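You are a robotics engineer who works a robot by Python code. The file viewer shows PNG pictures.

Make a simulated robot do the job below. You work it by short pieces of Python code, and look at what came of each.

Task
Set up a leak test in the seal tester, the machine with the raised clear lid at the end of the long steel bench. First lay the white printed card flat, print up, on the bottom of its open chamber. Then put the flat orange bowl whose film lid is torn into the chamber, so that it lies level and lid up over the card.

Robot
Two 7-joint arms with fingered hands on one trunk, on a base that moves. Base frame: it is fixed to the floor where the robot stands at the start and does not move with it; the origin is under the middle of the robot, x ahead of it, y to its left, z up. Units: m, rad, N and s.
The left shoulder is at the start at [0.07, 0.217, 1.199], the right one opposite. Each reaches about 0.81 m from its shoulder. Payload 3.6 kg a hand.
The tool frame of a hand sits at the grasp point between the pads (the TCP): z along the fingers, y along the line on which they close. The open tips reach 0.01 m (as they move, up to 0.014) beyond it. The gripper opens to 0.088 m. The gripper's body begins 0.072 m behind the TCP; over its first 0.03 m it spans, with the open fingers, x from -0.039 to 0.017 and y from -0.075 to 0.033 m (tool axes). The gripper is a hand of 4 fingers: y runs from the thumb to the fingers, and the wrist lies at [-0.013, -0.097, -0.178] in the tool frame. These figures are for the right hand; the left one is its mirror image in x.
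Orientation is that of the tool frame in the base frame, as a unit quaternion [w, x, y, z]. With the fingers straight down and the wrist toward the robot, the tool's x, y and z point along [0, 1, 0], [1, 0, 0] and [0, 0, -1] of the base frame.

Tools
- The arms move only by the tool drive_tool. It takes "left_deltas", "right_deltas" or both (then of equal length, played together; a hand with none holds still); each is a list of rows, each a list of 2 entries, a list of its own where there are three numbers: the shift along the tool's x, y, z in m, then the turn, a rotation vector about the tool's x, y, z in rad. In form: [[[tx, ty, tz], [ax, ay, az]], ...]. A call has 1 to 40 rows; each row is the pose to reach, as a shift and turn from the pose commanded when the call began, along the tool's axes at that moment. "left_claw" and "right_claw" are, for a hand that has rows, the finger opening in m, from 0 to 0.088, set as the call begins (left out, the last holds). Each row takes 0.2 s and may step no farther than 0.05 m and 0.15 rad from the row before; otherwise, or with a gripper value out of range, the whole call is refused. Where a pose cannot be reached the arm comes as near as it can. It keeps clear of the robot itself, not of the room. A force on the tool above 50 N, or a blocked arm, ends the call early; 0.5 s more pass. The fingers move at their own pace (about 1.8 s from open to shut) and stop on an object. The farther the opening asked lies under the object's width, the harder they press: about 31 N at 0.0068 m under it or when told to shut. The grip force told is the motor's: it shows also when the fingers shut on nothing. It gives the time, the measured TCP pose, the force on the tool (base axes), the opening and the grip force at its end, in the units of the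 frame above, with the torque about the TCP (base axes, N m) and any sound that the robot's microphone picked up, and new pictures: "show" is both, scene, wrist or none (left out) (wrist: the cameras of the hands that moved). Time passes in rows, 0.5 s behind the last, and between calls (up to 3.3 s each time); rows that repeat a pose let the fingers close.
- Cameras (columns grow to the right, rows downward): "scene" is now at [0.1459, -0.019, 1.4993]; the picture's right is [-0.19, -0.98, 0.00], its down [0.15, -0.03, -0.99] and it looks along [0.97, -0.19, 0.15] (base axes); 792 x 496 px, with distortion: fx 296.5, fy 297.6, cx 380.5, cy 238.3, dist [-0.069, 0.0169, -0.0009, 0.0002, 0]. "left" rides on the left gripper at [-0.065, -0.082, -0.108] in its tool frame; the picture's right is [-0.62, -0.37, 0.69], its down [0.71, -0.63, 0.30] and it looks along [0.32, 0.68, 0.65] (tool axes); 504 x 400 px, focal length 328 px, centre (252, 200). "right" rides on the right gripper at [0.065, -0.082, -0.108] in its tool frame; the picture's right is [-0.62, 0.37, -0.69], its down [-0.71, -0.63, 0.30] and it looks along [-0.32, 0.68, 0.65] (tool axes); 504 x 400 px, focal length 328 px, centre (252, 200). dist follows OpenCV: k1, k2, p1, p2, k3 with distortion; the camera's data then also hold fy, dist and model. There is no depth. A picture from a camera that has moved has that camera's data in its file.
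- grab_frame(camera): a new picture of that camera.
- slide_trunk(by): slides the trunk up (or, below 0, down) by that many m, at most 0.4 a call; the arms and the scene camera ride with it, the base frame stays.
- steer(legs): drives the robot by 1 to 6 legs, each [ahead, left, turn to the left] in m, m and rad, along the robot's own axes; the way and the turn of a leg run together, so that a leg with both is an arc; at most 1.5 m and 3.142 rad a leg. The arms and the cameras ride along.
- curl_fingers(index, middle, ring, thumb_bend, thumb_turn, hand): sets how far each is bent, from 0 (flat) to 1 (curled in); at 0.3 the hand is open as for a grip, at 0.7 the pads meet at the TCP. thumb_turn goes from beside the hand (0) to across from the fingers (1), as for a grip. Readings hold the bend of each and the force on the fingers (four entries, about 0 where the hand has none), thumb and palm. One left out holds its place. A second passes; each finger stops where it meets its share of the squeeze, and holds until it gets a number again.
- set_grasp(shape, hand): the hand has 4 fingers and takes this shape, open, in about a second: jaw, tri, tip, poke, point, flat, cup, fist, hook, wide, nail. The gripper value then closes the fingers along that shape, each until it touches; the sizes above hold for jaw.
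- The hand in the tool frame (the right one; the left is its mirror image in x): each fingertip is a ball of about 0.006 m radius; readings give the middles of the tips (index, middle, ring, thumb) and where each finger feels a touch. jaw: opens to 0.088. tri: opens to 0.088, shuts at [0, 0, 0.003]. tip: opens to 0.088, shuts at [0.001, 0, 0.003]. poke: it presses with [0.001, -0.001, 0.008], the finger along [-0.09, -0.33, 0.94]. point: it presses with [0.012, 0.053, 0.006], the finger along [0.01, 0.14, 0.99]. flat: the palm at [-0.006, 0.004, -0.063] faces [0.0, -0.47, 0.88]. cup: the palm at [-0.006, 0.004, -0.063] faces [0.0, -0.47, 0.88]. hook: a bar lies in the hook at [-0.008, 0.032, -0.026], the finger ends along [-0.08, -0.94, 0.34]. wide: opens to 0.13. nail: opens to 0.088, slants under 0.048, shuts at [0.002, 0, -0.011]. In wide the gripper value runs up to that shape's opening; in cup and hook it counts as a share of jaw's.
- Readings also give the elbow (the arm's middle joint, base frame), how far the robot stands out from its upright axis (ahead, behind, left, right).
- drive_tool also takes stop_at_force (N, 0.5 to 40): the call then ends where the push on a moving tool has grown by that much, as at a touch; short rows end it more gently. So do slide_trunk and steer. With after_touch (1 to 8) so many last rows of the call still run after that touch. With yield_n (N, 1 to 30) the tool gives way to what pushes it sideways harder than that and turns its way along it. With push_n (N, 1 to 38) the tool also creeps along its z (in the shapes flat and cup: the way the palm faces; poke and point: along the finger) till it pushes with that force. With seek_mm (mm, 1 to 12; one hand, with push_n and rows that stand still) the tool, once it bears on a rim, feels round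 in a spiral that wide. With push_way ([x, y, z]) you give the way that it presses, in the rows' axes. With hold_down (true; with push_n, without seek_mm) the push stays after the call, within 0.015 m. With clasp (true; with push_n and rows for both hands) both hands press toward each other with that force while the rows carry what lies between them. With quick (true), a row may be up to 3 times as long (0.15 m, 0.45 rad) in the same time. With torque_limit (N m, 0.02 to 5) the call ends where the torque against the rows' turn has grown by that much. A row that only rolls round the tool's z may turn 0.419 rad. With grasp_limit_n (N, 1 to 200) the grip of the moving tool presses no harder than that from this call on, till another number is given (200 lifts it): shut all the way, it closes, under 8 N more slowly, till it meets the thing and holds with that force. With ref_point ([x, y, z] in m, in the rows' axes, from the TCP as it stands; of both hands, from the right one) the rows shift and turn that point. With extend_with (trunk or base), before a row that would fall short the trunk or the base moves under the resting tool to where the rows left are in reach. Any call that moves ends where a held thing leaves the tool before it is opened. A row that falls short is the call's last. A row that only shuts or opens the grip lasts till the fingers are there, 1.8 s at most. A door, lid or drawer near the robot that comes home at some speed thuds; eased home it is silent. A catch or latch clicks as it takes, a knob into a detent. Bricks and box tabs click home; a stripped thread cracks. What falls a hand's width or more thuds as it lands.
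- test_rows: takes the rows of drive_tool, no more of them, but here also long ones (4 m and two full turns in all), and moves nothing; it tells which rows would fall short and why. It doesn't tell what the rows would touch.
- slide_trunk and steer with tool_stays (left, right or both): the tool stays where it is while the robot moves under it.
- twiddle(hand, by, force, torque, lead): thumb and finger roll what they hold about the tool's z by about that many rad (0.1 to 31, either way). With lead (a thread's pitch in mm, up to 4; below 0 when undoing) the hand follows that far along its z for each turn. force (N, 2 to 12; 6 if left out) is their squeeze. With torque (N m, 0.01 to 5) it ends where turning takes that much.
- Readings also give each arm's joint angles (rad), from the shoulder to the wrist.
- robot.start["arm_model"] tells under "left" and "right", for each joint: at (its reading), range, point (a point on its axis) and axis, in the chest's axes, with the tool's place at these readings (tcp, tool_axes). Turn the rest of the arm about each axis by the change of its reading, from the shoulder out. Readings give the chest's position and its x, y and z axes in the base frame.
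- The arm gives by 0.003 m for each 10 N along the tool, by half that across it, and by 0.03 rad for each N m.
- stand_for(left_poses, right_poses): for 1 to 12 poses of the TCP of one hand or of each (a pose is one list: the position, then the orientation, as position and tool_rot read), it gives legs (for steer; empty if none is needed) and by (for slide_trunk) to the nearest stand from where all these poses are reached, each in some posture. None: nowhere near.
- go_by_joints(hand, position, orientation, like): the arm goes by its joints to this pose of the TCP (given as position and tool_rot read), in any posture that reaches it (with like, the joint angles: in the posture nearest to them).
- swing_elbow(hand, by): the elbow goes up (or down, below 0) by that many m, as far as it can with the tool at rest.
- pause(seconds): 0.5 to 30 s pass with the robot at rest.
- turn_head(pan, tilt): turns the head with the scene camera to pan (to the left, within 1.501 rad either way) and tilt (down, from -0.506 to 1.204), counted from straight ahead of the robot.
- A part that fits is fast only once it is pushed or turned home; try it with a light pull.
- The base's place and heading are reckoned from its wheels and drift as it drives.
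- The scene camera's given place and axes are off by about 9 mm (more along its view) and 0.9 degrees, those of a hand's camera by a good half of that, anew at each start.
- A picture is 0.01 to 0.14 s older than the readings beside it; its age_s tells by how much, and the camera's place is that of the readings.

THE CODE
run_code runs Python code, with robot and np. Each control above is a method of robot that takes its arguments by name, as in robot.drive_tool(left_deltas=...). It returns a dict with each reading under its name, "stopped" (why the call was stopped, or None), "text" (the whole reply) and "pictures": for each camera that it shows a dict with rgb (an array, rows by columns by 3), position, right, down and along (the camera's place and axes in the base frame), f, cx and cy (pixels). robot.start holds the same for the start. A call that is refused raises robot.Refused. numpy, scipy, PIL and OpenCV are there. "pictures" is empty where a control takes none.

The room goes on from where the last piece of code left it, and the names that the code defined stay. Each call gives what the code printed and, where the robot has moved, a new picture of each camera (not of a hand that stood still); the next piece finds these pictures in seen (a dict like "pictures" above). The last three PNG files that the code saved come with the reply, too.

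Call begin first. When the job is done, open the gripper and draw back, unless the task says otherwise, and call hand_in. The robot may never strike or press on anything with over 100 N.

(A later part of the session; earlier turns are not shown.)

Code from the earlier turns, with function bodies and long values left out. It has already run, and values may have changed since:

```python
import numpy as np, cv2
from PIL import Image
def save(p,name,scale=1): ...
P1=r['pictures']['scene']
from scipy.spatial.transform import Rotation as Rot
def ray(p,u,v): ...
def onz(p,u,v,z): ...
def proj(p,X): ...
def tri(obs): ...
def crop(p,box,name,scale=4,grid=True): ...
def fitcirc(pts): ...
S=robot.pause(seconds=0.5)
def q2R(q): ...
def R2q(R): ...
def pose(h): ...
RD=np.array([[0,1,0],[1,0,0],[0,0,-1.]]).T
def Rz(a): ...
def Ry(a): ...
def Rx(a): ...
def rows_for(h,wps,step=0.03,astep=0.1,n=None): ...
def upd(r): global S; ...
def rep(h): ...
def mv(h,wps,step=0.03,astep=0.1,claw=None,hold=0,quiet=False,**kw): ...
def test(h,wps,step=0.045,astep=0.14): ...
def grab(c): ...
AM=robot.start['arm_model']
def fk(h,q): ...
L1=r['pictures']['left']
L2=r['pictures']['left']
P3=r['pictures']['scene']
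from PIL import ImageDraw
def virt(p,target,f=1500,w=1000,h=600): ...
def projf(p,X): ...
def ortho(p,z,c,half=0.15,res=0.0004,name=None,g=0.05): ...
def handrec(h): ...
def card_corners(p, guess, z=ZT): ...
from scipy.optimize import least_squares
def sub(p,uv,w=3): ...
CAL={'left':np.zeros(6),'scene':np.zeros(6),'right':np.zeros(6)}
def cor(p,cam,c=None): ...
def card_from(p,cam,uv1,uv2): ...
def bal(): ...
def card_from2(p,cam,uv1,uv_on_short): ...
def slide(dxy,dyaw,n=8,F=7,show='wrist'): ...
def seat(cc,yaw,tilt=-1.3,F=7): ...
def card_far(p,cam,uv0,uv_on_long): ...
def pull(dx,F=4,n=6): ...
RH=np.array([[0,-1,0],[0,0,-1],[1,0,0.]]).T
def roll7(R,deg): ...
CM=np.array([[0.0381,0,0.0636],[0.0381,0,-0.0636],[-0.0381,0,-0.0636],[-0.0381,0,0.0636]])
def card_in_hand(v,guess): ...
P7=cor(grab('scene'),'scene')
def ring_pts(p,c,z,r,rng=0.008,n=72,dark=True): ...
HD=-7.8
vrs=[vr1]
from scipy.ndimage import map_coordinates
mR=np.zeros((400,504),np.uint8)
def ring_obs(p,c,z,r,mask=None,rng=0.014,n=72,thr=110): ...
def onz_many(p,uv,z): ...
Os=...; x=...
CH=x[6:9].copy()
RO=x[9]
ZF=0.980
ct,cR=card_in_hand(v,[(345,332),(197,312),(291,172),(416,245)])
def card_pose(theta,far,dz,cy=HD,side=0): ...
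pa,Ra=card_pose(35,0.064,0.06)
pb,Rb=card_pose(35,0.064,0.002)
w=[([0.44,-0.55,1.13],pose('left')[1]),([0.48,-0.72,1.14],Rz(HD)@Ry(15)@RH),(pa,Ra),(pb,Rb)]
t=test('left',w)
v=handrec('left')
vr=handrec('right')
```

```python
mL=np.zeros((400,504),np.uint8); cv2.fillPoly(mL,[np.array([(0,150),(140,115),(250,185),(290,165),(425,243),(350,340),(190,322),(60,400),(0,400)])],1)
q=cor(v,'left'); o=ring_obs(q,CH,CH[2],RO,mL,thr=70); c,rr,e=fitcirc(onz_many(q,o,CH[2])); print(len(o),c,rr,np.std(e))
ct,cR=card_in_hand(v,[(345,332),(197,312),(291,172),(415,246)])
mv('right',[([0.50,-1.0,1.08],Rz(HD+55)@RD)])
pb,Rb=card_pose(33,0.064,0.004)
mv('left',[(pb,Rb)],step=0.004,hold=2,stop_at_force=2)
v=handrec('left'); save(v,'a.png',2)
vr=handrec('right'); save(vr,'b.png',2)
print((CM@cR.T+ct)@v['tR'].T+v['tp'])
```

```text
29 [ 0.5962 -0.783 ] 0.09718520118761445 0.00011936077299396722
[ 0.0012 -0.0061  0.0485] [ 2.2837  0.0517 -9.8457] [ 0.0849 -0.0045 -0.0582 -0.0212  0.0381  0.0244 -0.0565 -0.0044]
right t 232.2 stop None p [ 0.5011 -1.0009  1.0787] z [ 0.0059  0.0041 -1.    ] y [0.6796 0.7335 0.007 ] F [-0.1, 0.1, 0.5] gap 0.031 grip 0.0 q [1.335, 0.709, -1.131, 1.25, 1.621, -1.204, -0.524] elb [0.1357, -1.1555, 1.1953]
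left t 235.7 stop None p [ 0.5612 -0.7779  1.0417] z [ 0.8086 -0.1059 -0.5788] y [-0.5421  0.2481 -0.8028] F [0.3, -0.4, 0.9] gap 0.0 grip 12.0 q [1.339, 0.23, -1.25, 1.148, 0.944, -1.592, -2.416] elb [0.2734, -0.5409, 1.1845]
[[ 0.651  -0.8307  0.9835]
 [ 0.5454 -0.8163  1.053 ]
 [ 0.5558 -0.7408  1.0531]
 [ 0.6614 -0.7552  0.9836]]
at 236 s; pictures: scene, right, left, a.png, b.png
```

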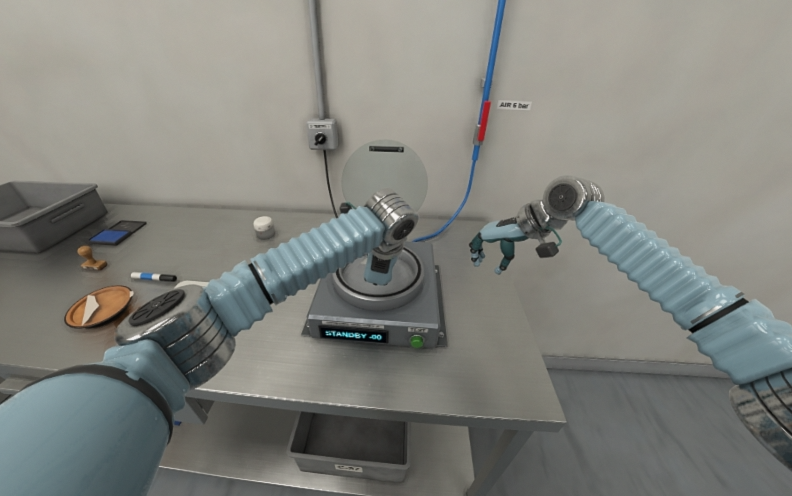

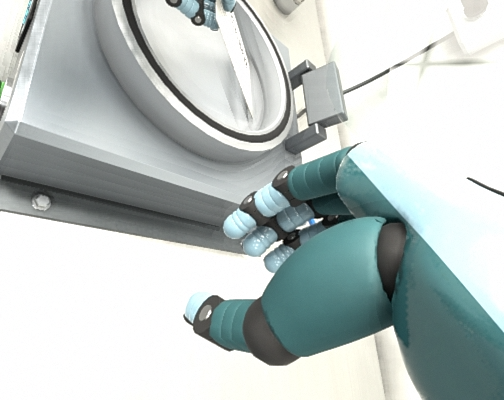

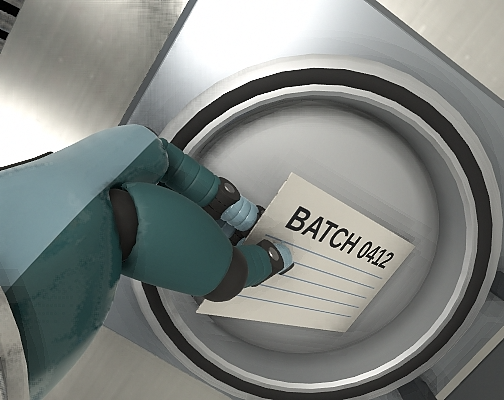

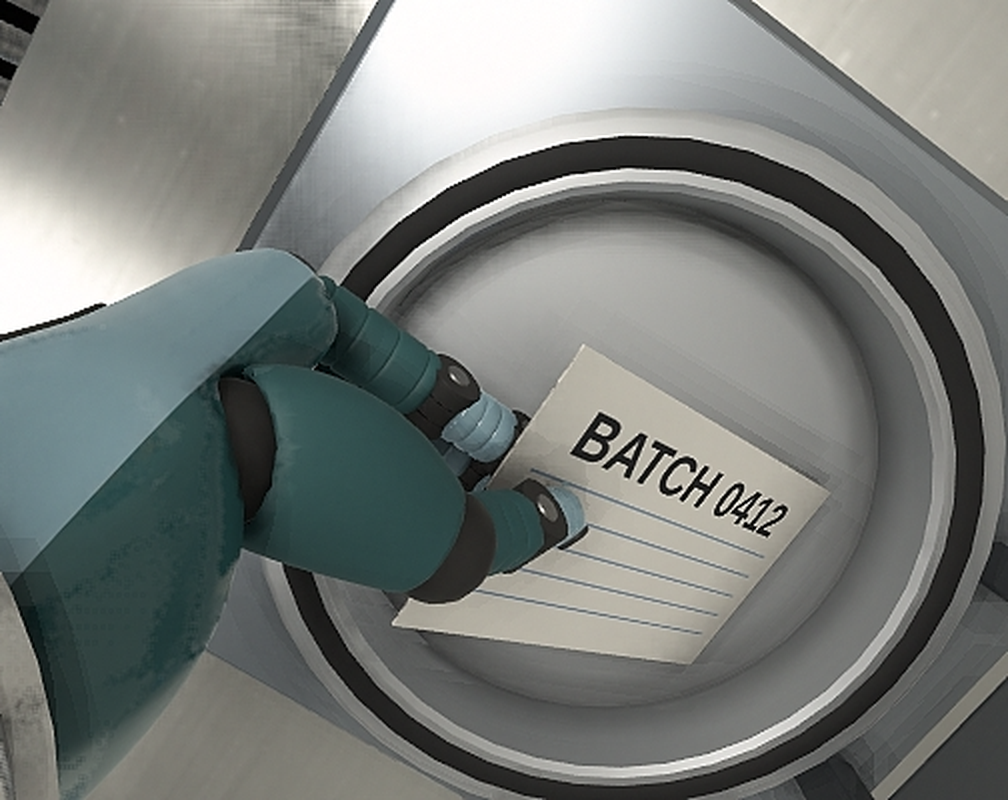

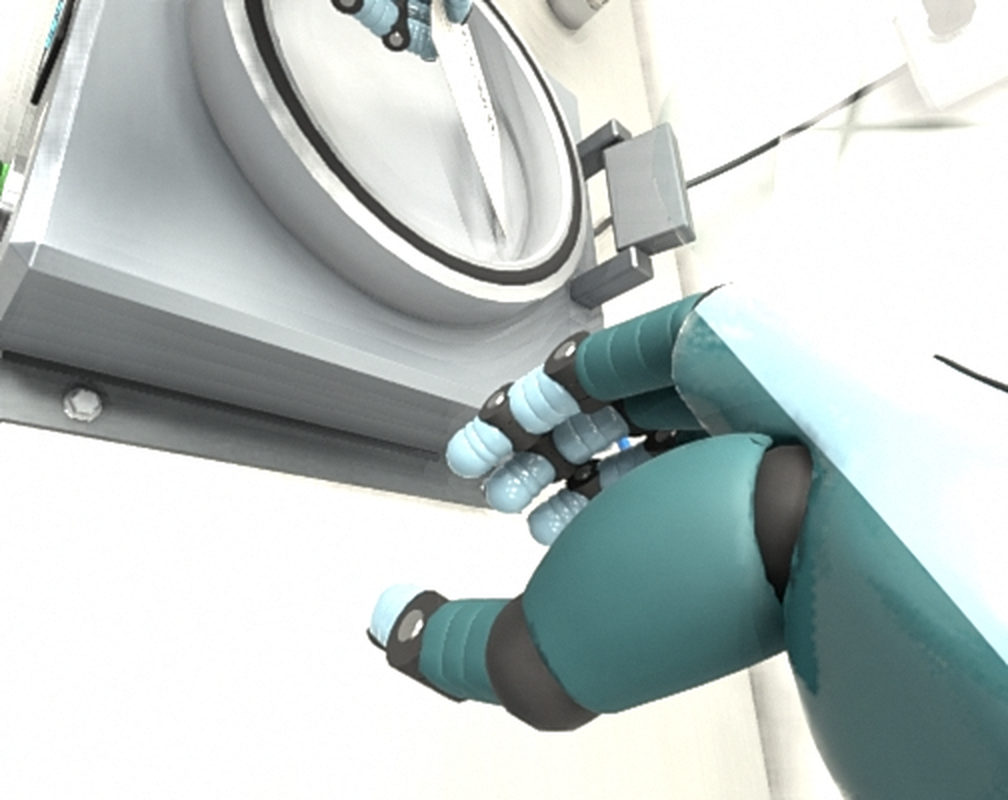

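```python
pb,Rb=card_pose(33,0.067,0.0005)
mv('left',[(pb,Rb)],step=0.002,hold=1)
r=upd(robot.drive_tool(left_deltas=[[[0,0,0],[0,0,0]]]*5,left_claw=0.014)); rep('left')
v=handrec('left'); save(v,'a.png',2)
vr=handrec('right'); save(vr,'b.png',2)
```

```text
left t 236.8 stop None p [ 0.5627 -0.7751  1.0384] z [ 0.8074 -0.1083 -0.58  ] y [-0.5425  0.25   -0.802 ] F [0.1, -0.2, 0.0] gap 0.0 grip 11.8 q [1.335, 0.227, -1.251, 1.134, 0.941, -1.581, -2.424] elb [0.2722, -0.5384, 1.1841]
left t 239.0 stop None p [ 0.5628 -0.7751  1.0382] z [ 0.8074 -0.1083 -0.58  ] y [-0.5425  0.25   -0.802 ] F [0.0, 0.4, -0.2] gap 0.0167 grip 0.0 q [1.335, 0.227, -1.251, 1.134, 0.941, -1.581, -2.423] elb [0.2722, -0.5384, 1.1841]
at 239 s; pictures: scene, left, a.png, b.png
```

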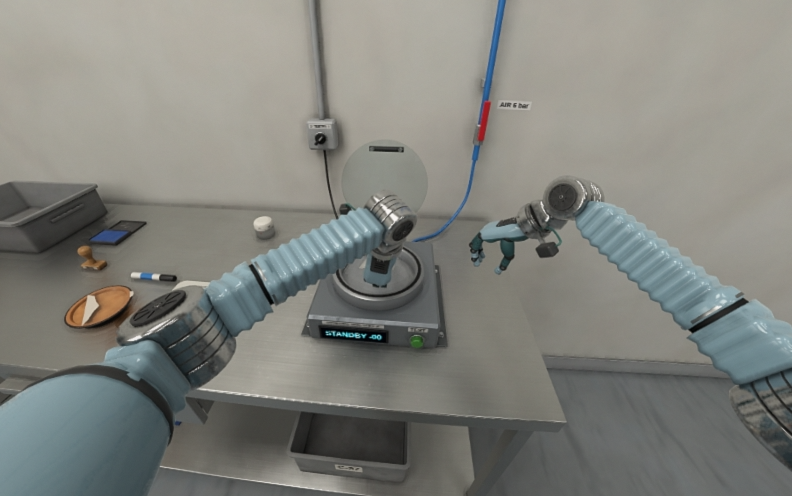

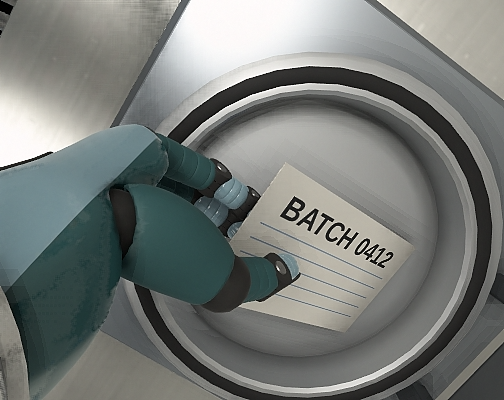

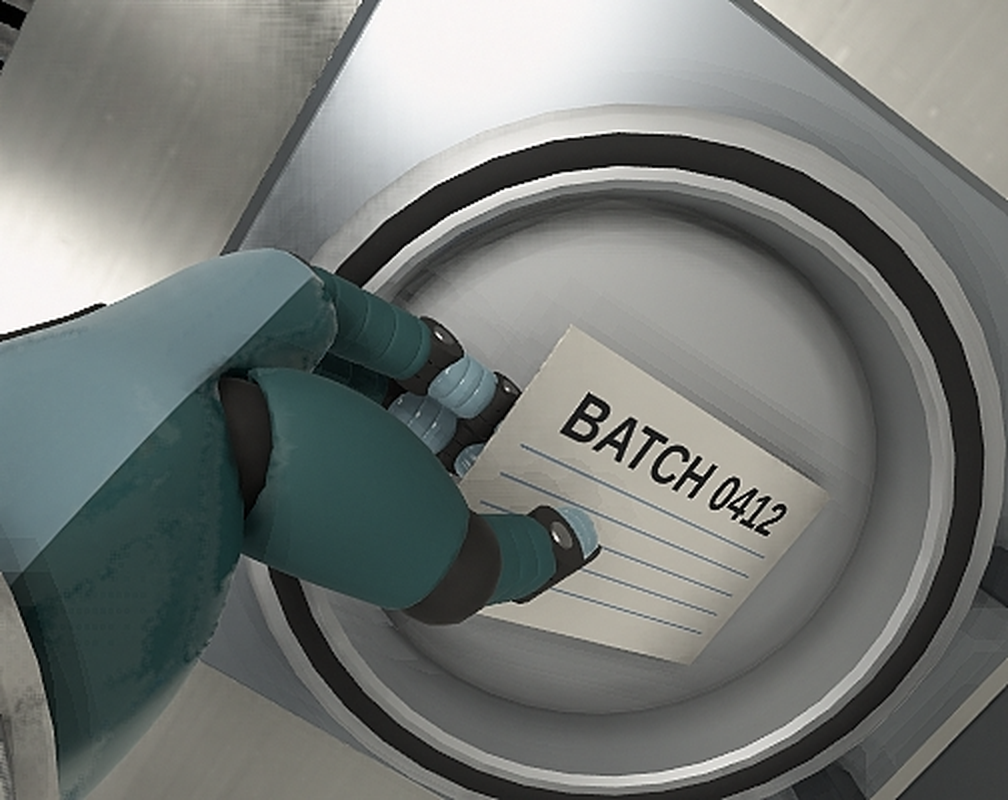

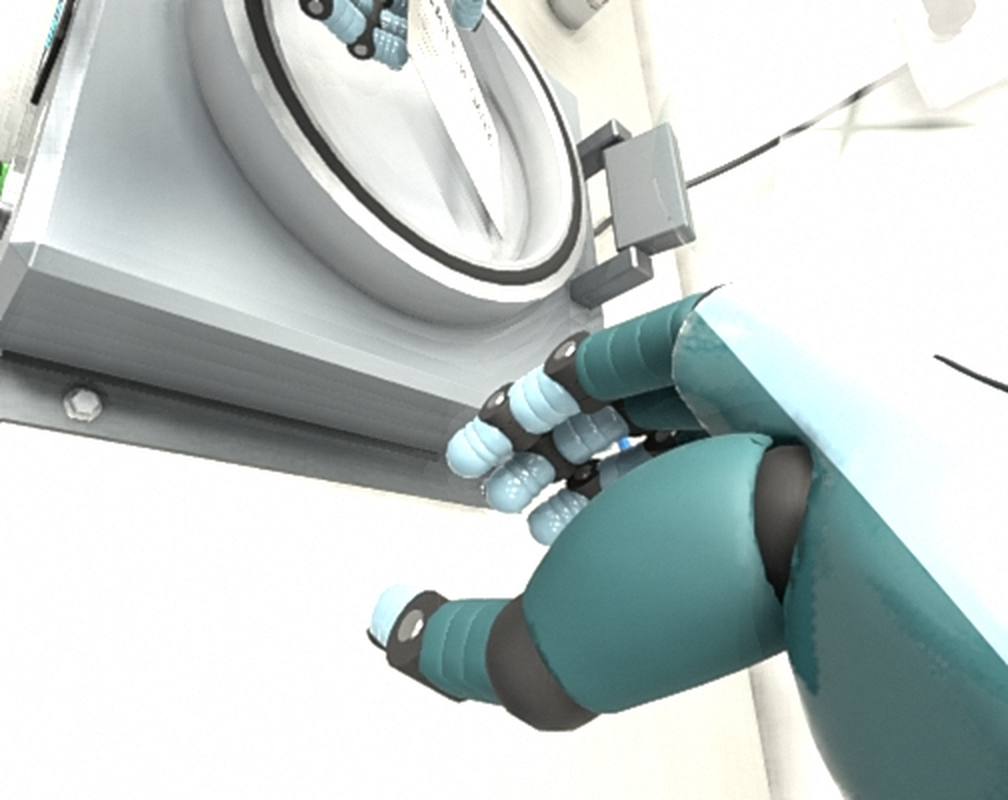

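```python
dd=Rz(HD)@np.array([1.,0,0]); tt=Rz(HD)@np.array([0,1.,0])
upd(robot.curl_fingers(hand='left',thumb_bend=0.45)); print(S['left_fingertips'])
p,R=pose('left'); tip=np.array(S['left_fingertips'])[1]; tw=p+R@tip; print(tw,(tw-CH)@dd)
R2=Rot.from_rotvec(tt*np.radians(12)).as_matrix()@R
tw2=tw-0.010*dd+[0,0,0.0]
test('left',[(tw2-R2@tip,R2)])
mv('left',[(tw2-R2@tip,R2)],step=0.003,astep=0.04,hold=1)
v=handrec('left'); save(v,'a.png',2)
ortho(cor(v,'left'),ZF,CH,0.12,0.0003,'b.png',g=0.02)
```

```text
[[-0.0059, 0.0128, 0.0031], [0.01, 0.0134, 0.0039], [0.0227, 0.0127, 0.0002], [0.0036, -0.0331, 0.0024]]
[ 0.5563 -0.7818  1.0238] -0.03625489453739705
every row is in reach
left fingertips at the last pose, as now bent (base frame): [[0.551, -0.768, 1.027], [0.548, -0.782, 1.025], [0.542, -0.794, 1.026], [0.581, -0.788, 1.058]]
left t 241.8 stop None p [ 0.5574 -0.7759  1.0375] z [ 0.6735 -0.0907 -0.7336] y [-0.6932  0.2667 -0.6695] F [-0.6, -0.2, 0.0] gap 0.0321 grip 0.1 q [1.384, 0.113, -1.21, 0.892, 1.059, -1.698, -2.564] elb [0.2729, -0.5712, 1.1989]
at 242 s; pictures: scene, left, a.png, b.png
```

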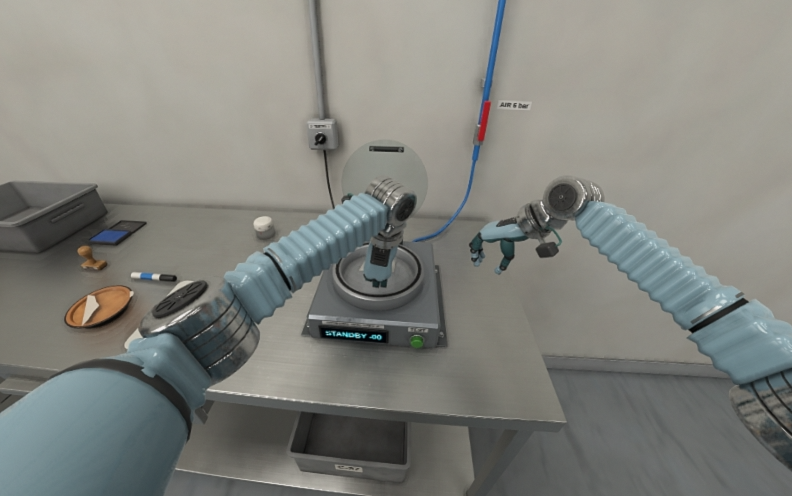

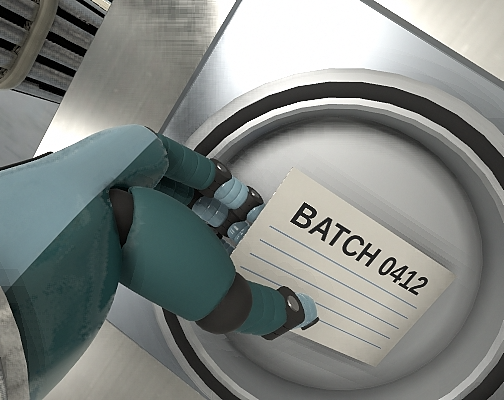

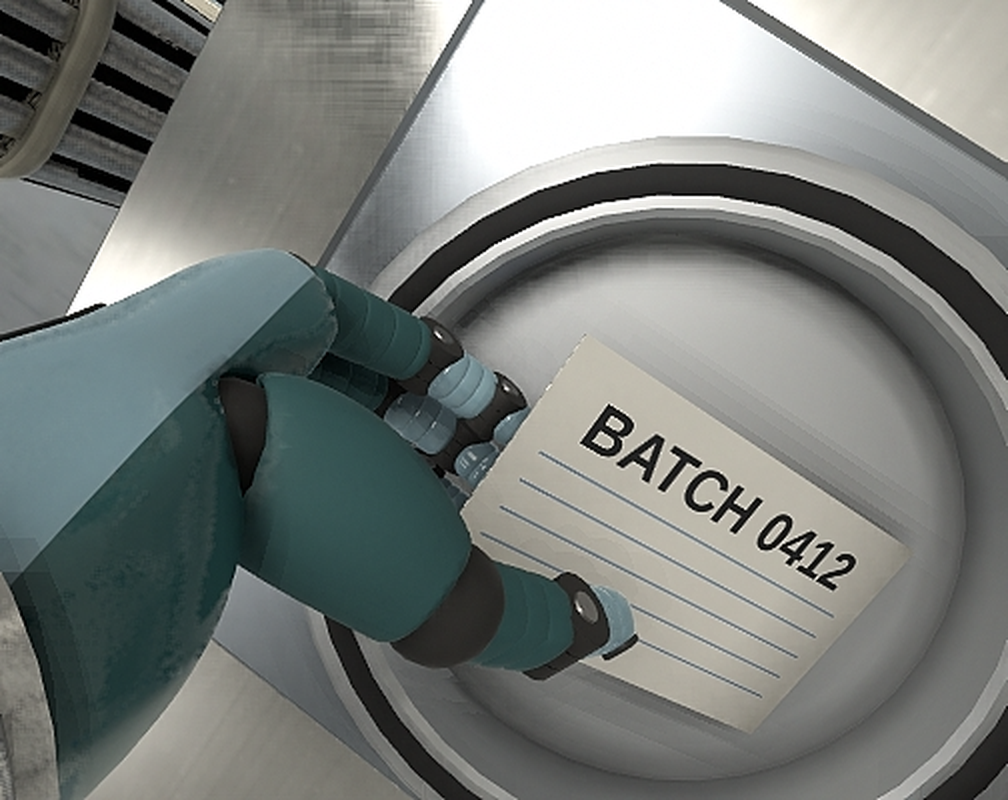

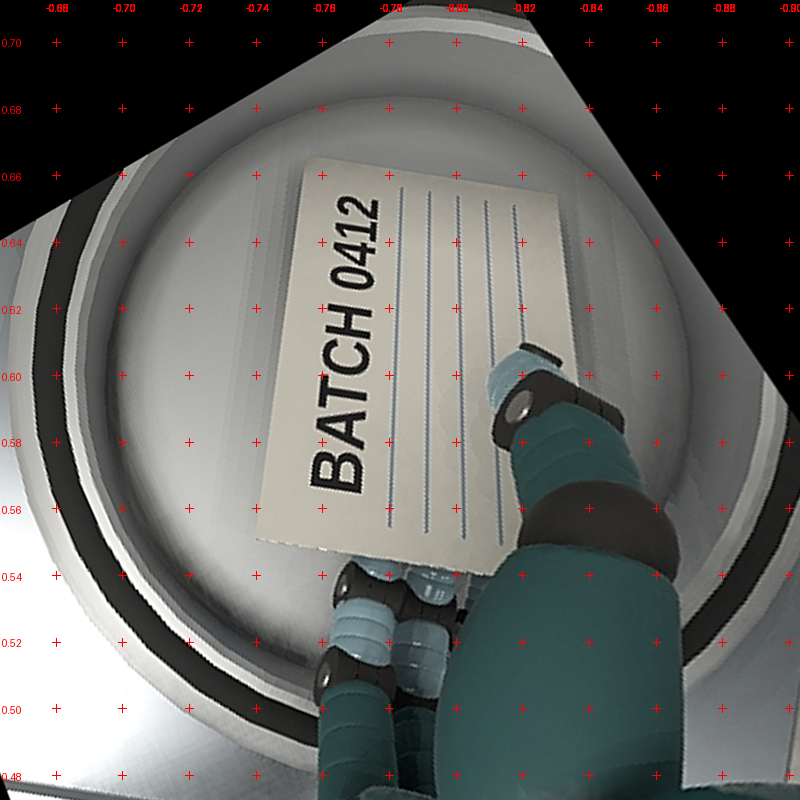

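```python
p,R=pose('left')
mv('left',[(p-0.008*dd+[0,0,-0.003],R),(p-0.022*dd+[0,0,-0.002],R)],step=0.002,hold=2,stop_at_force=3)
print(S['text'][-300:])
mv('left',[(p-0.03*dd+[0,0,0.06],R)],step=0.015,hold=2)
v=handrec('left'); save(v,'a.png',2)
ortho(cor(v,'left'),ZF+0.001,CH,0.12,0.0003,'b.png',g=0.02)
```

```text
left t 244.9 stop None p [ 0.5353 -0.7723  1.0358] z [ 0.6735 -0.0907 -0.7336] y [-0.6932  0.2667 -0.6695] F [0.1, -0.7, -0.4] gap 0.032 grip 0.0 q [1.342, 0.192, -1.203, 1.073, 1.063, -1.738, -2.477] elb [0.2713, -0.547, 1.1866]
 -2.967]
trunk travel left (down, up): [-0.726, 0.214]
robot x, y, heading: [-0.103, -0.7347, -0.144]
stands out: [0.688, 0.337, 0.372, 0.451]
chest position: [-0.1015, -0.7398, 1.2389]
chest axes: [[0.9891, -0.1469, 0.0], [0.1469, 0.9891, 0.0001], [0.0, -0.0001, 1.0]]
head pan, tilt: [0.098, 0.599]
left t 246.5 stop None p [ 0.5286 -0.7713  1.0964] z [ 0.6735 -0.0907 -0.7336] y [-0.6932  0.2667 -0.6695] F [0.7, -0.1, -0.4] gap 0.032 grip 0.1 q [1.527, 0.227, -1.321, 1.105, 1.271, -1.773, -2.433] elb [0.2789, -0.5399, 1.2324]
at 246 s; pictures: scene, left, a.png, b.png
```

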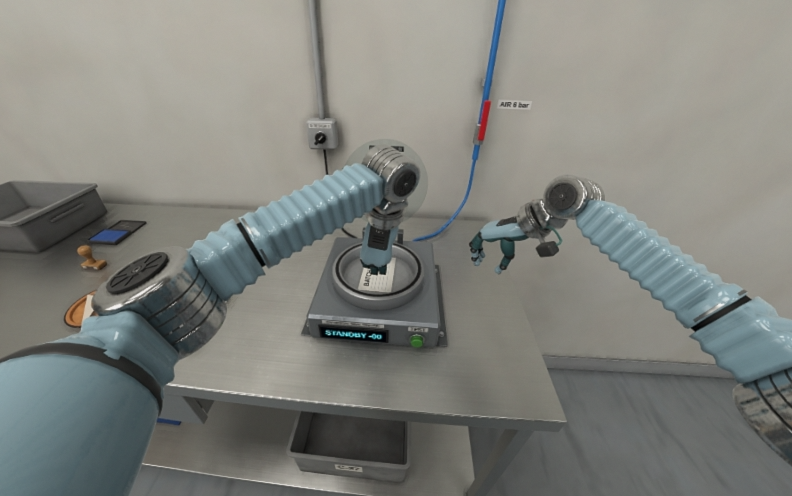

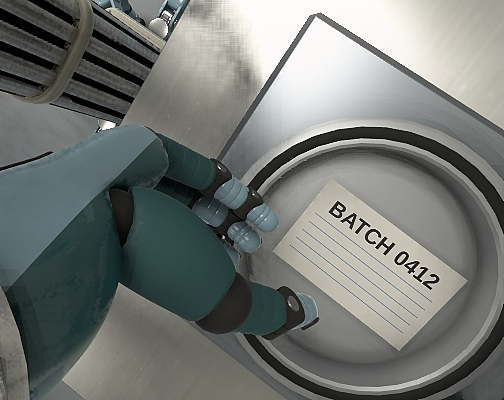

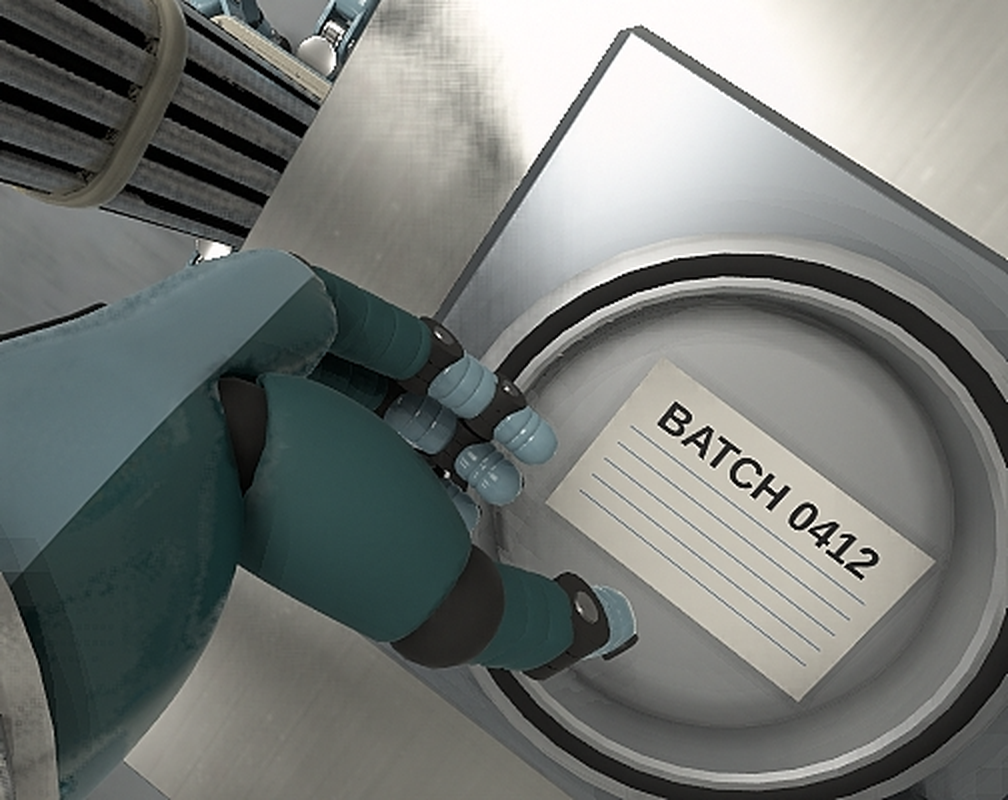

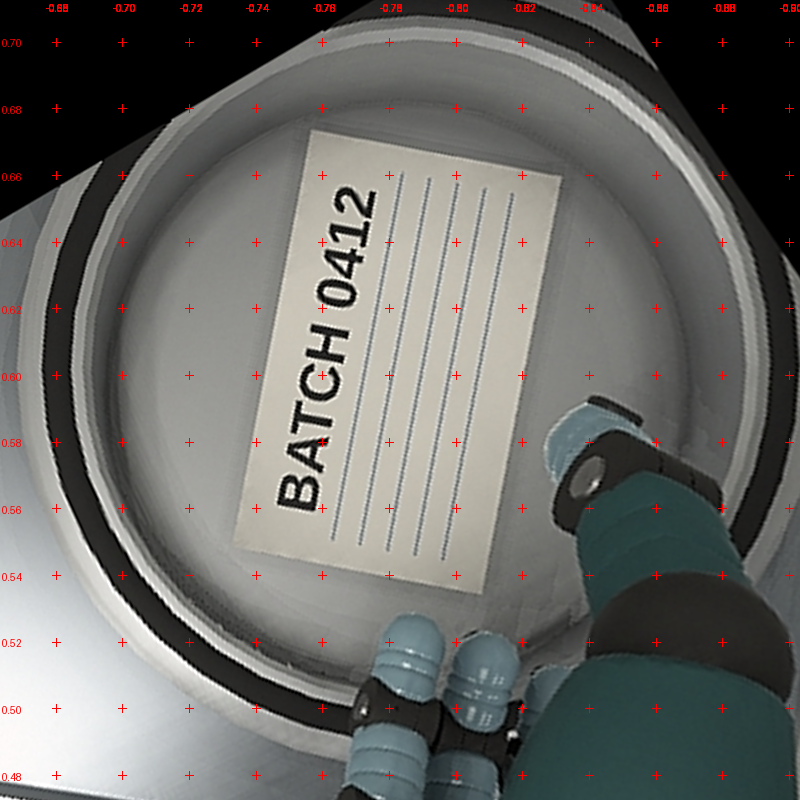

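```python
p,R=pose('left')
mv('left',[([0.47,-0.68,1.14],Rz(HD)@Ry(25)@RH),([0.42,-0.55,1.14],Rz(HD)@Ry(20)@RH)],step=0.03)
mv('right',[([0.44,-1.05,1.14],Rz(HD+10)@RD)])
for h in ('left','right'):
    upd(robot.set_grasp(shape='flat',hand=h)); print(S[h+'_fingertips'],S[h+'_bend'])
# bowl from earlier pictures
mLo=np.zeros((400,504),np.uint8)
for nm,pp in (('L1',cor(L1,'left')),('P3',cor(P3,'scene')),('P1',cor(P1,'scene'))):
    o=ring_obs(pp,[0.578,-0.078],0.9235,0.069,rng=0.012,thr=80); c,rr,e=fitcirc(onz_many(pp,o,0.9235)); print(nm,len(o),c,rr,np.std(e))
V=virt(cor(L2,'left'),[0.574,-0.078,0.912],f=2000,w=1200,h=500)
I=Image.fromarray(V['rgb']); dr=ImageDraw.Draw(I)
for (rr,z,col) in [(0.0705,0.9235,(255,0,0)),(0.053,0.901,(0,255,0))]:
    a=np.linspace(0,2*np.pi,90); uv=projf(V,np.c_[0.574+rr*np.cos(a),-0.078+rr*np.sin(a),np.full(90,z)])
    for u in uv: dr.ellipse([u[0]-1,u[1]-1,u[0]+1,u[1]+1],fill=col)
I.save('a.png')
print([onz(P7,321,487,z) for z in (0.1,0.2,0.3)],[onz(P7,340,434,z) for z in (0.15,0.25,0.3)])
```

```text
left t 249.6 stop None p [ 0.4173 -0.5524  1.142 ] z [ 0.9313 -0.1212 -0.3435] y [-0.3401  0.0478 -0.9392] F [-0.4, -0.4, -0.2] gap 0.032 grip 0.0 q [1.302, 1.405, -1.089, 2.346, 1.225, -1.419, -2.192] elb [0.1106, -0.2742, 1.2336]
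right t 251.6 stop None p [ 0.4373 -1.0499  1.1418] z [-0.0013 -0.0043 -1.    ] y [ 0.9994  0.0339 -0.0015] F [-0.4, 0.2, 0.0] gap 0.031 grip 0.0 q [1.436, 1.028, -1.169, 1.77, 1.23, -1.309, 0.538] elb [0.0668, -1.2104, 1.2251]
[[-0.0094, 0.0756, -0.0163], [0.0088, 0.0817, -0.0099], [0.0274, 0.0774, -0.015], [-0.0404, 0.0432, -0.0372]] [0.05, 0.06, 0.05, 0.34, 0.2]
[[0.0083, 0.0783, -0.0165], [-0.0086, 0.083, -0.0105], [-0.0269, 0.0789, -0.0166], [0.04, 0.044, -0.038]] [0.03, 0.05, 0.03, 0.34, 0.2]
L1 50 [ 0.5728 -0.0762] 0.06894649598403234 0.0001889502909446108
P3 39 [ 0.5717 -0.0762] 0.06911902280127552 0.0003844804047053681
P1 55 [ 0.5726 -0.0771] 0.0692853904347 0.0005610314319423942
[array([ 0.2237, -0.5667,  0.1   ]), array([ 0.2113, -0.5802,  0.2   ]), array([ 0.1989, -0.5937,  0.3   ])] [array([ 0.3843, -0.6556,  0.15  ]), array([ 0.3599, -0.6632,  0.25  ]), array([ 0.3478, -0.6671,  0.3   ])]
at 253 s; pictures: scene, right, left, a.png
```

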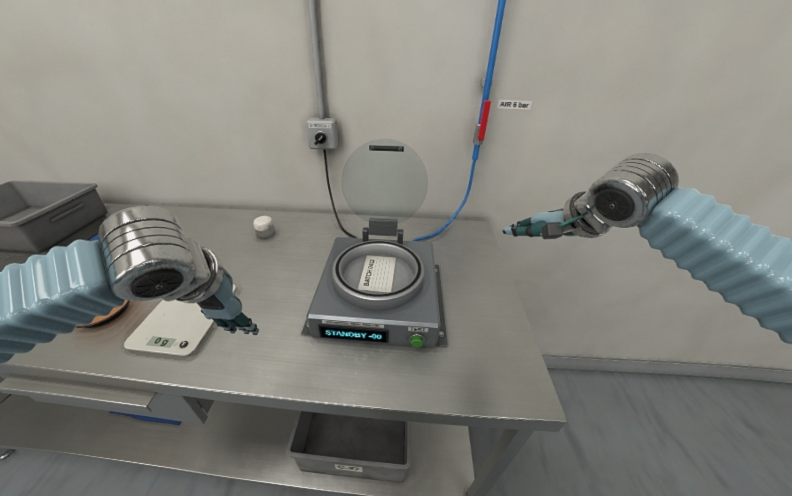

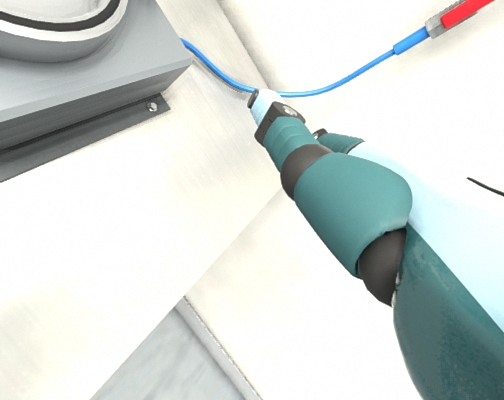

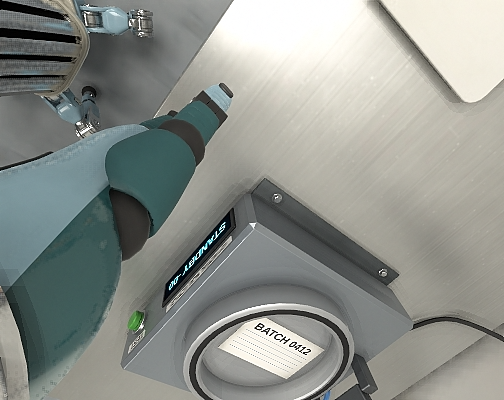

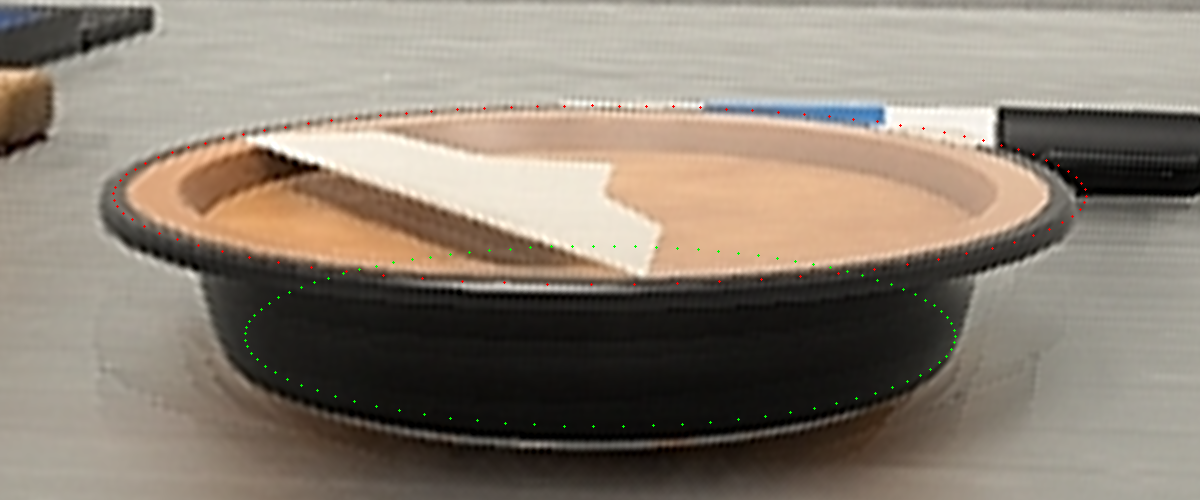

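```python
def ik(h,p,R,q0,wreg=0.02,qref=None):
    rg=np.array(AM[h]['range']); qref=q0 if qref is None else qref
    def f(q):
        a,b,_=fk(h,q); return np.r_[(a-p)*10,Rot.from_matrix(b.T@R).as_rotvec()*2,wreg*(q-qref)]
    s=least_squares(f,np.clip(q0,rg[:,0]+1e-3,rg[:,1]-1e-3),bounds=(rg[:,0],rg[:,1])); 
    return s.x,np.linalg.norm(s.fun[:6]),np.min(np.minimum(s.x-rg[:,0],rg[:,1]-s.x))
def Rclasp(h,s=10,pitch=0,hd=0):
    sg=-1 if h=='left' else 1
    return Rz(hd)@Ry(-pitch)@Rz(90*sg)@Ry(28.1-s)@RH
TIPM={'left':np.array([0.009,0.078,-0.013]),'right':np.array([-0.009,0.078,-0.013])}
print(Rclasp('left')@np.array([0,0.88,0.47]),Rclasp('left')@np.array([0,-0.47,0.88]),Rclasp('left')@np.array([-1,0,0]))
rng=np.random.default_rng(0)
for name,n,z in (('pick',0.52,0.92-1.2),('place',0.61,1.0-1.2)):
    R=Rclasp('left',10,0); p=np.array([n,0.077,z])-R@TIPM['left']; sols=[]
    rg=np.array(AM['left']['range'])
    for k in range(40):
        q0=rg[:,0]+rng.random(7)*(rg[:,1]-rg[:,0]); q,e,m=ik('left',p,R,q0,0.01,rg.mean(1))
        if e<0.01 and not any(np.linalg.norm(q-s[0])<0.4 for s in sols): sols.append((q,m,fk('left',q)[2][3],fk('left',q)[2][5]))
    print(name)
    for s in sols: print(np.round(s[0],2),round(s[1],2),s[2],s[3])
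```

```text
[ 0.     -0.1733 -0.9825] [ 0.     -0.9825  0.1733] [1. 0. 0.]
pick
[-1.14  2.5   0.82  1.64  2.56 -0.74  1.95] 0.01 [0.2922 0.3657 0.079 ] [ 0.5164  0.1793 -0.0626]
[-1.07  2.57  0.7   1.64 -0.42  0.7  -1.3 ] 0.0 [0.2936 0.3523 0.097 ] [ 0.5164  0.1794 -0.0627]
[ 1.16  0.78 -1.22  1.64 -1.42  1.21 -0.83] 0.8 [ 0.2724  0.3922 -0.0778] [ 0.5164  0.1794 -0.0627]
[ 0.54 -0.03 -0.08  1.64  0.7  -2.01  2.02] 0.0 [ 0.2362  0.2066 -0.2234] [ 0.5164  0.1793 -0.0627]
place
[ 1.43  0.52 -1.26  1.13 -1.28  1.39 -1.  ] 0.62 [ 0.3231  0.3303 -0.0276] [0.6064 0.1794 0.0173]
[ 0.99 -0.12  0.04  1.13  0.57 -2.01  1.92] 0.0 [ 0.3162  0.1865 -0.1268] [0.6064 0.1793 0.0174]
at 253 s; pictures: none, as the robot has not moved
```

```python
mv('right',[([0.34,-1.08,1.15],Rz(HD)@RD)])
upd(robot.turn_head(pan=0,tilt=0.75))
r=upd(robot.steer(legs=[[0.0,0.72,0]])); print(r['stopped'],r['robot x, y, heading'],r['stands out']); rep('left'); rep('right')
P8=cor(grab('scene'),'scene'); save(P8,'a.png',2)
print(S['chest position'],S['chest axes'])
```

```text
right t 255.5 stop None p [ 0.3399 -1.0818  1.1509] z [ 0.0025 -0.0058 -1.    ] y [ 0.9913 -0.1312  0.0032] F [-0.2, 0.6, -0.3] gap 0.0 grip 0.0 q [1.396, 1.384, -1.098, 2.15, 1.269, -1.361, 0.747] elb [-0.0273, -1.2394, 1.2394]
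None [0.0109, -0.0064, -0.166] [0.583, 0.339, 0.557, 0.552]
left t 266.9 stop None p [0.5352 0.171  1.1407] z [ 0.9283 -0.1436 -0.3428] y [-0.3388  0.0527 -0.9394] F [-0.1, 0.2, -0.8] gap 0.0 grip 0.1 q [1.264, 1.405, -1.056, 2.347, 1.216, -1.417, -2.194] elb [0.2348, 0.4462, 1.2303]
right t 266.9 stop None p [ 0.4451 -0.3567  1.1518] z [ 0.0026 -0.003  -1.    ] y [ 0.9872 -0.1594  0.003 ] F [-0.7, -0.7, 0.2] gap 0.0 grip 0.1 q [1.396, 1.384, -1.098, 2.154, 1.267, -1.363, 0.757] elb [0.0788, -0.51, 1.2377]
[0.0117, -0.0063, 1.2383] [[0.9858, -0.1678, 0.0003], [0.1678, 0.9858, -0.0015], [0.0, 0.0015, 1.0]]
at 267 s; pictures: scene, right, left, a.png
```

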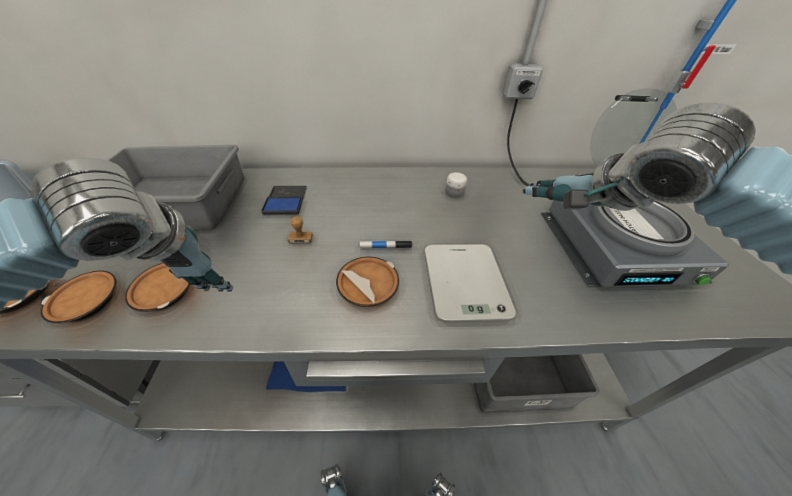

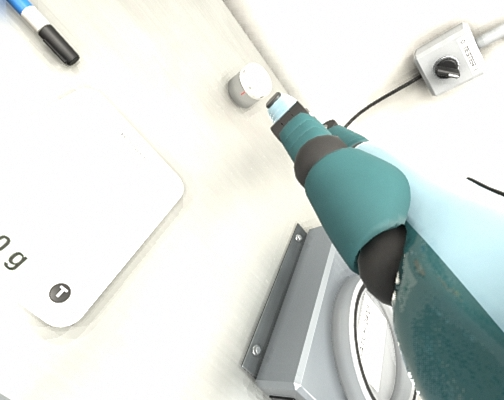

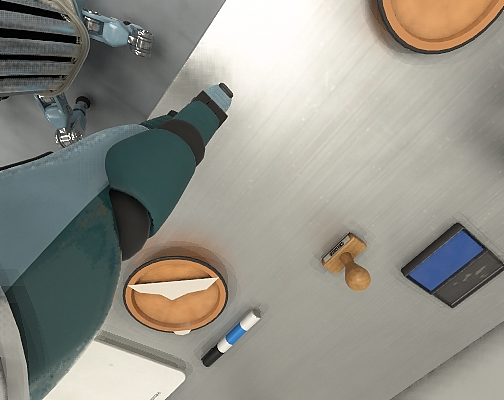

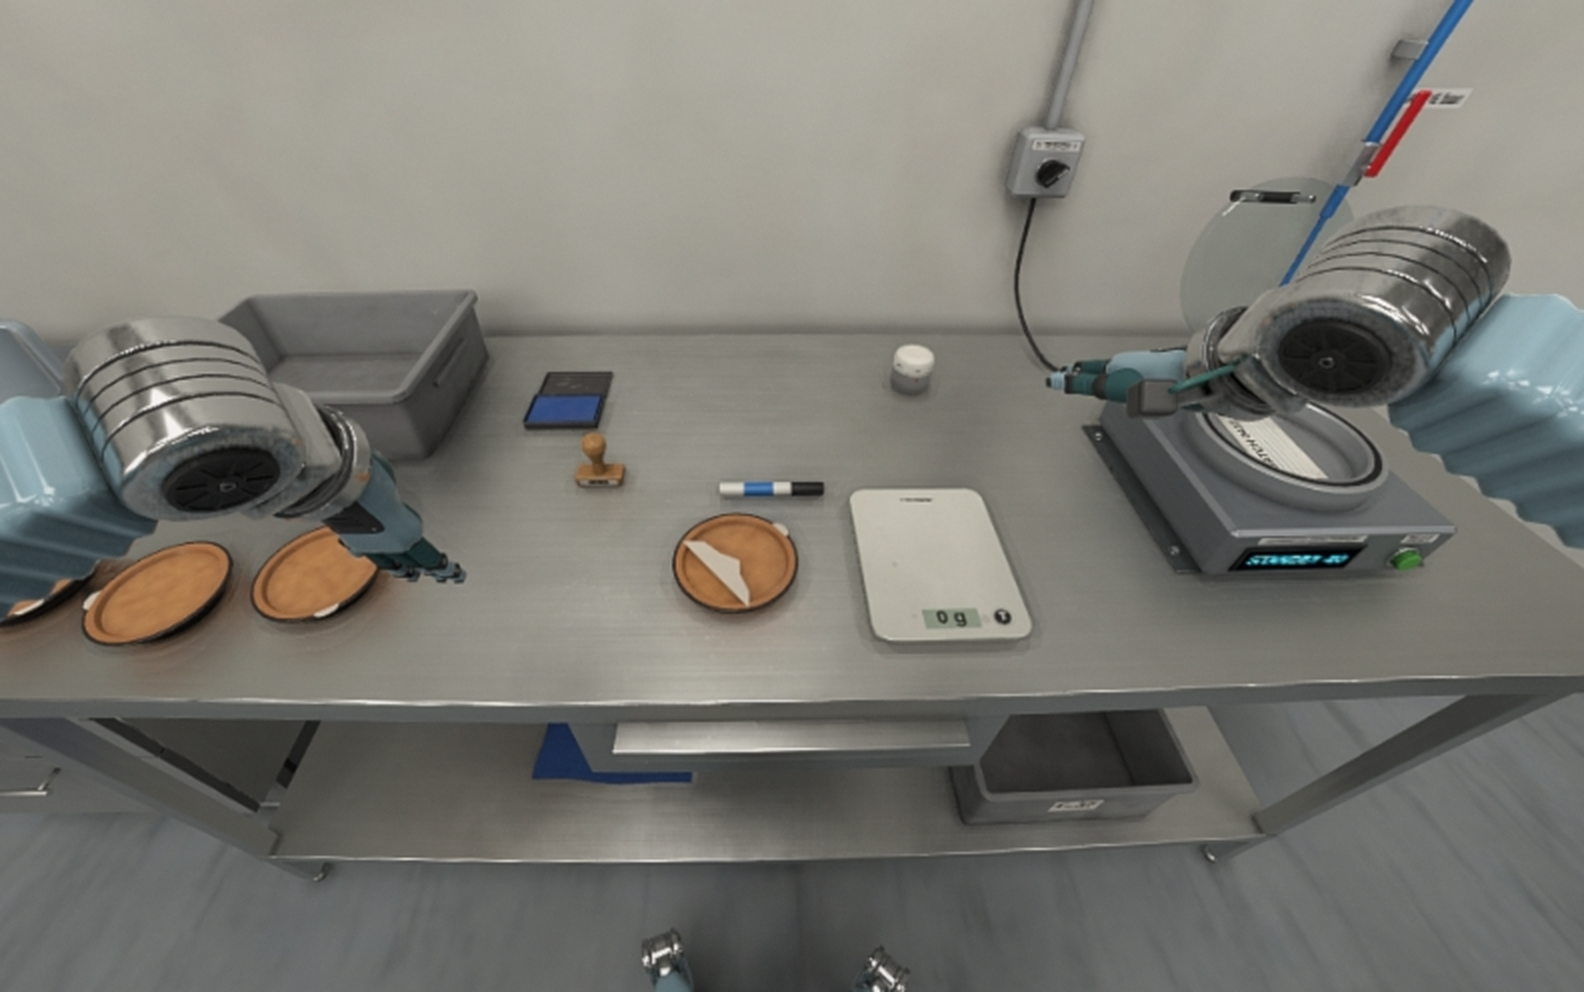

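```python
r=upd(robot.steer(legs=[[0.04,0.01,0.03]])); print(r['stopped'],r['robot x, y, heading'])
def chest():
    A=np.array(S['chest axes']); return np.array(S['chest position']),A
cp,A=chest(); hd=np.degrees(S['robot x, y, heading'][2]); print(cp,hd)
def body(n,t,z):
    x,y,a=S['robot x, y, heading']; return np.array([x+n*np.cos(a)-t*np.sin(a),y+n*np.sin(a)+t*np.cos(a),z])
qlike=[1.3,0.8,-1.2,1.7,-1.35,1.3,-0.85]
for h,sg in (('left',1),('right',-1)):
    R=Rclasp(h,10,0,hd); p=body(0.50,0.2*sg,1.10)-R@TIPM[h]
    try:
        upd(robot.go_by_joints(hand=h,position=p.tolist(),orientation=R2q(R),like=qlike)); rep(h)
    except robot.Refused as e: print(h,e)
```

```text
None [0.0535, -0.003, -0.144]
[ 0.0524 -0.0024  1.2381] -8.250592249883853
left t 273.3 stop None p [0.5803 0.0871 1.1703] z [-0.1428 -0.9393 -0.312 ] y [ 0.0443  0.3088 -0.9501] F [-0.5, 0.2, -0.3] gap 0.0 grip 0.1 q [1.29, 1.044, -0.993, 1.686, -1.176, 1.557, -0.911] elb [0.3403, 0.4082, 1.2117]
right t 277.8 stop None p [ 0.5292 -0.2415  1.1702] z [ 0.1353  0.9411 -0.3097] y [-0.0472 -0.3061 -0.9508] F [0.8, -0.4, -0.1] gap 0.0 grip 0.1 q [1.356, 1.087, -1.051, 1.702, -1.131, 1.546, -0.906] elb [0.2094, -0.4804, 1.2148]
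at 278 s; pictures: scene, right, left
```

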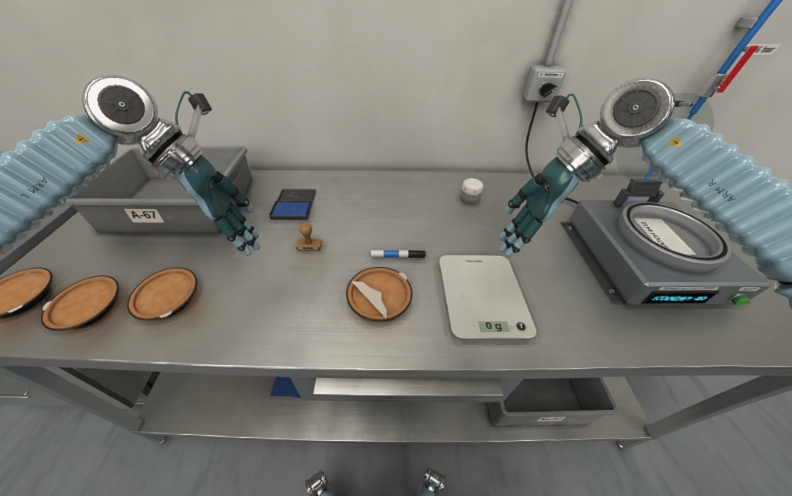

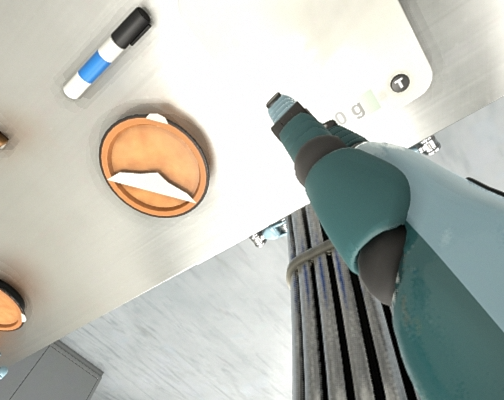

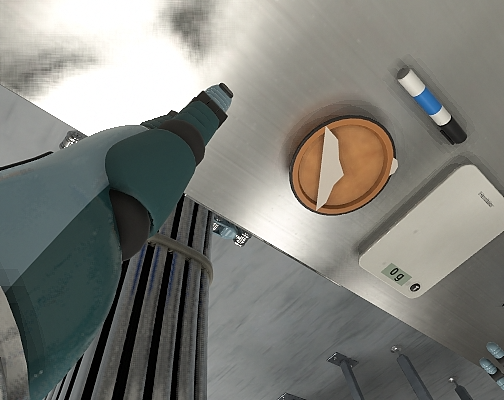

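```python
fdir=np.array([0,0.88,0.47]); mdir=np.array([0,-0.47,0.88])
def tipsrep(h):
    T=np.array(S[h+'_fingertips']); print(h,S[h+'_shape'],S[h+'_bend'],'x',T[:,0],'f',T@fdir,'m',T@mdir)
for h in ('left','right'):
    upd(robot.curl_fingers(hand=h,index=0.12,middle=0.06,ring=0.12,thumb_bend=0.55,thumb_turn=1.0)); upd(robot.pause(seconds=1.0)); tipsrep(h)
vl=handrec('left'); vr=handrec('right'); vs=grab('scene')
crop(vs,(150,90,610,340),'a.png',3)
for nm,pp in (('L',cor(vl,'left')),('R',cor(vr,'right')),('S',cor(vs,'scene'))):
    o=ring_obs(pp,[0.5725,-0.0763],0.9245,0.069,rng=0.012,thr=110); c,rr,e=fitcirc(onz_many(pp,o,0.9245)); print(nm,len(o),c,rr,np.std(e))
```

```text
left fingers [0.12, 0.0, 0.11, 0.62, 0.31] x [-0.0078  0.0094  0.0253 -0.0637] f [ 0.0572  0.0715  0.0581 -0.0197] m [-0.0406 -0.0557 -0.0428 -0.0155]
right fingers [0.11, 0.06, 0.12, 0.39, 0.44] x [ 0.0081 -0.0086 -0.0265  0.0476] f [ 0.0567  0.0663  0.0572 -0.0236] m [-0.0417 -0.0473 -0.0422  0.0032]
L 48 [ 0.5786 -0.0818] 0.07003962453289642 0.002781046469854144
R 39 [ 0.5784 -0.0785] 0.0698735564329503 0.0011210928430955764
S 63 [ 0.5779 -0.0823] 0.06846291943714938 0.0028691028752103084
at 284 s; pictures: scene, right, left, a.png
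```

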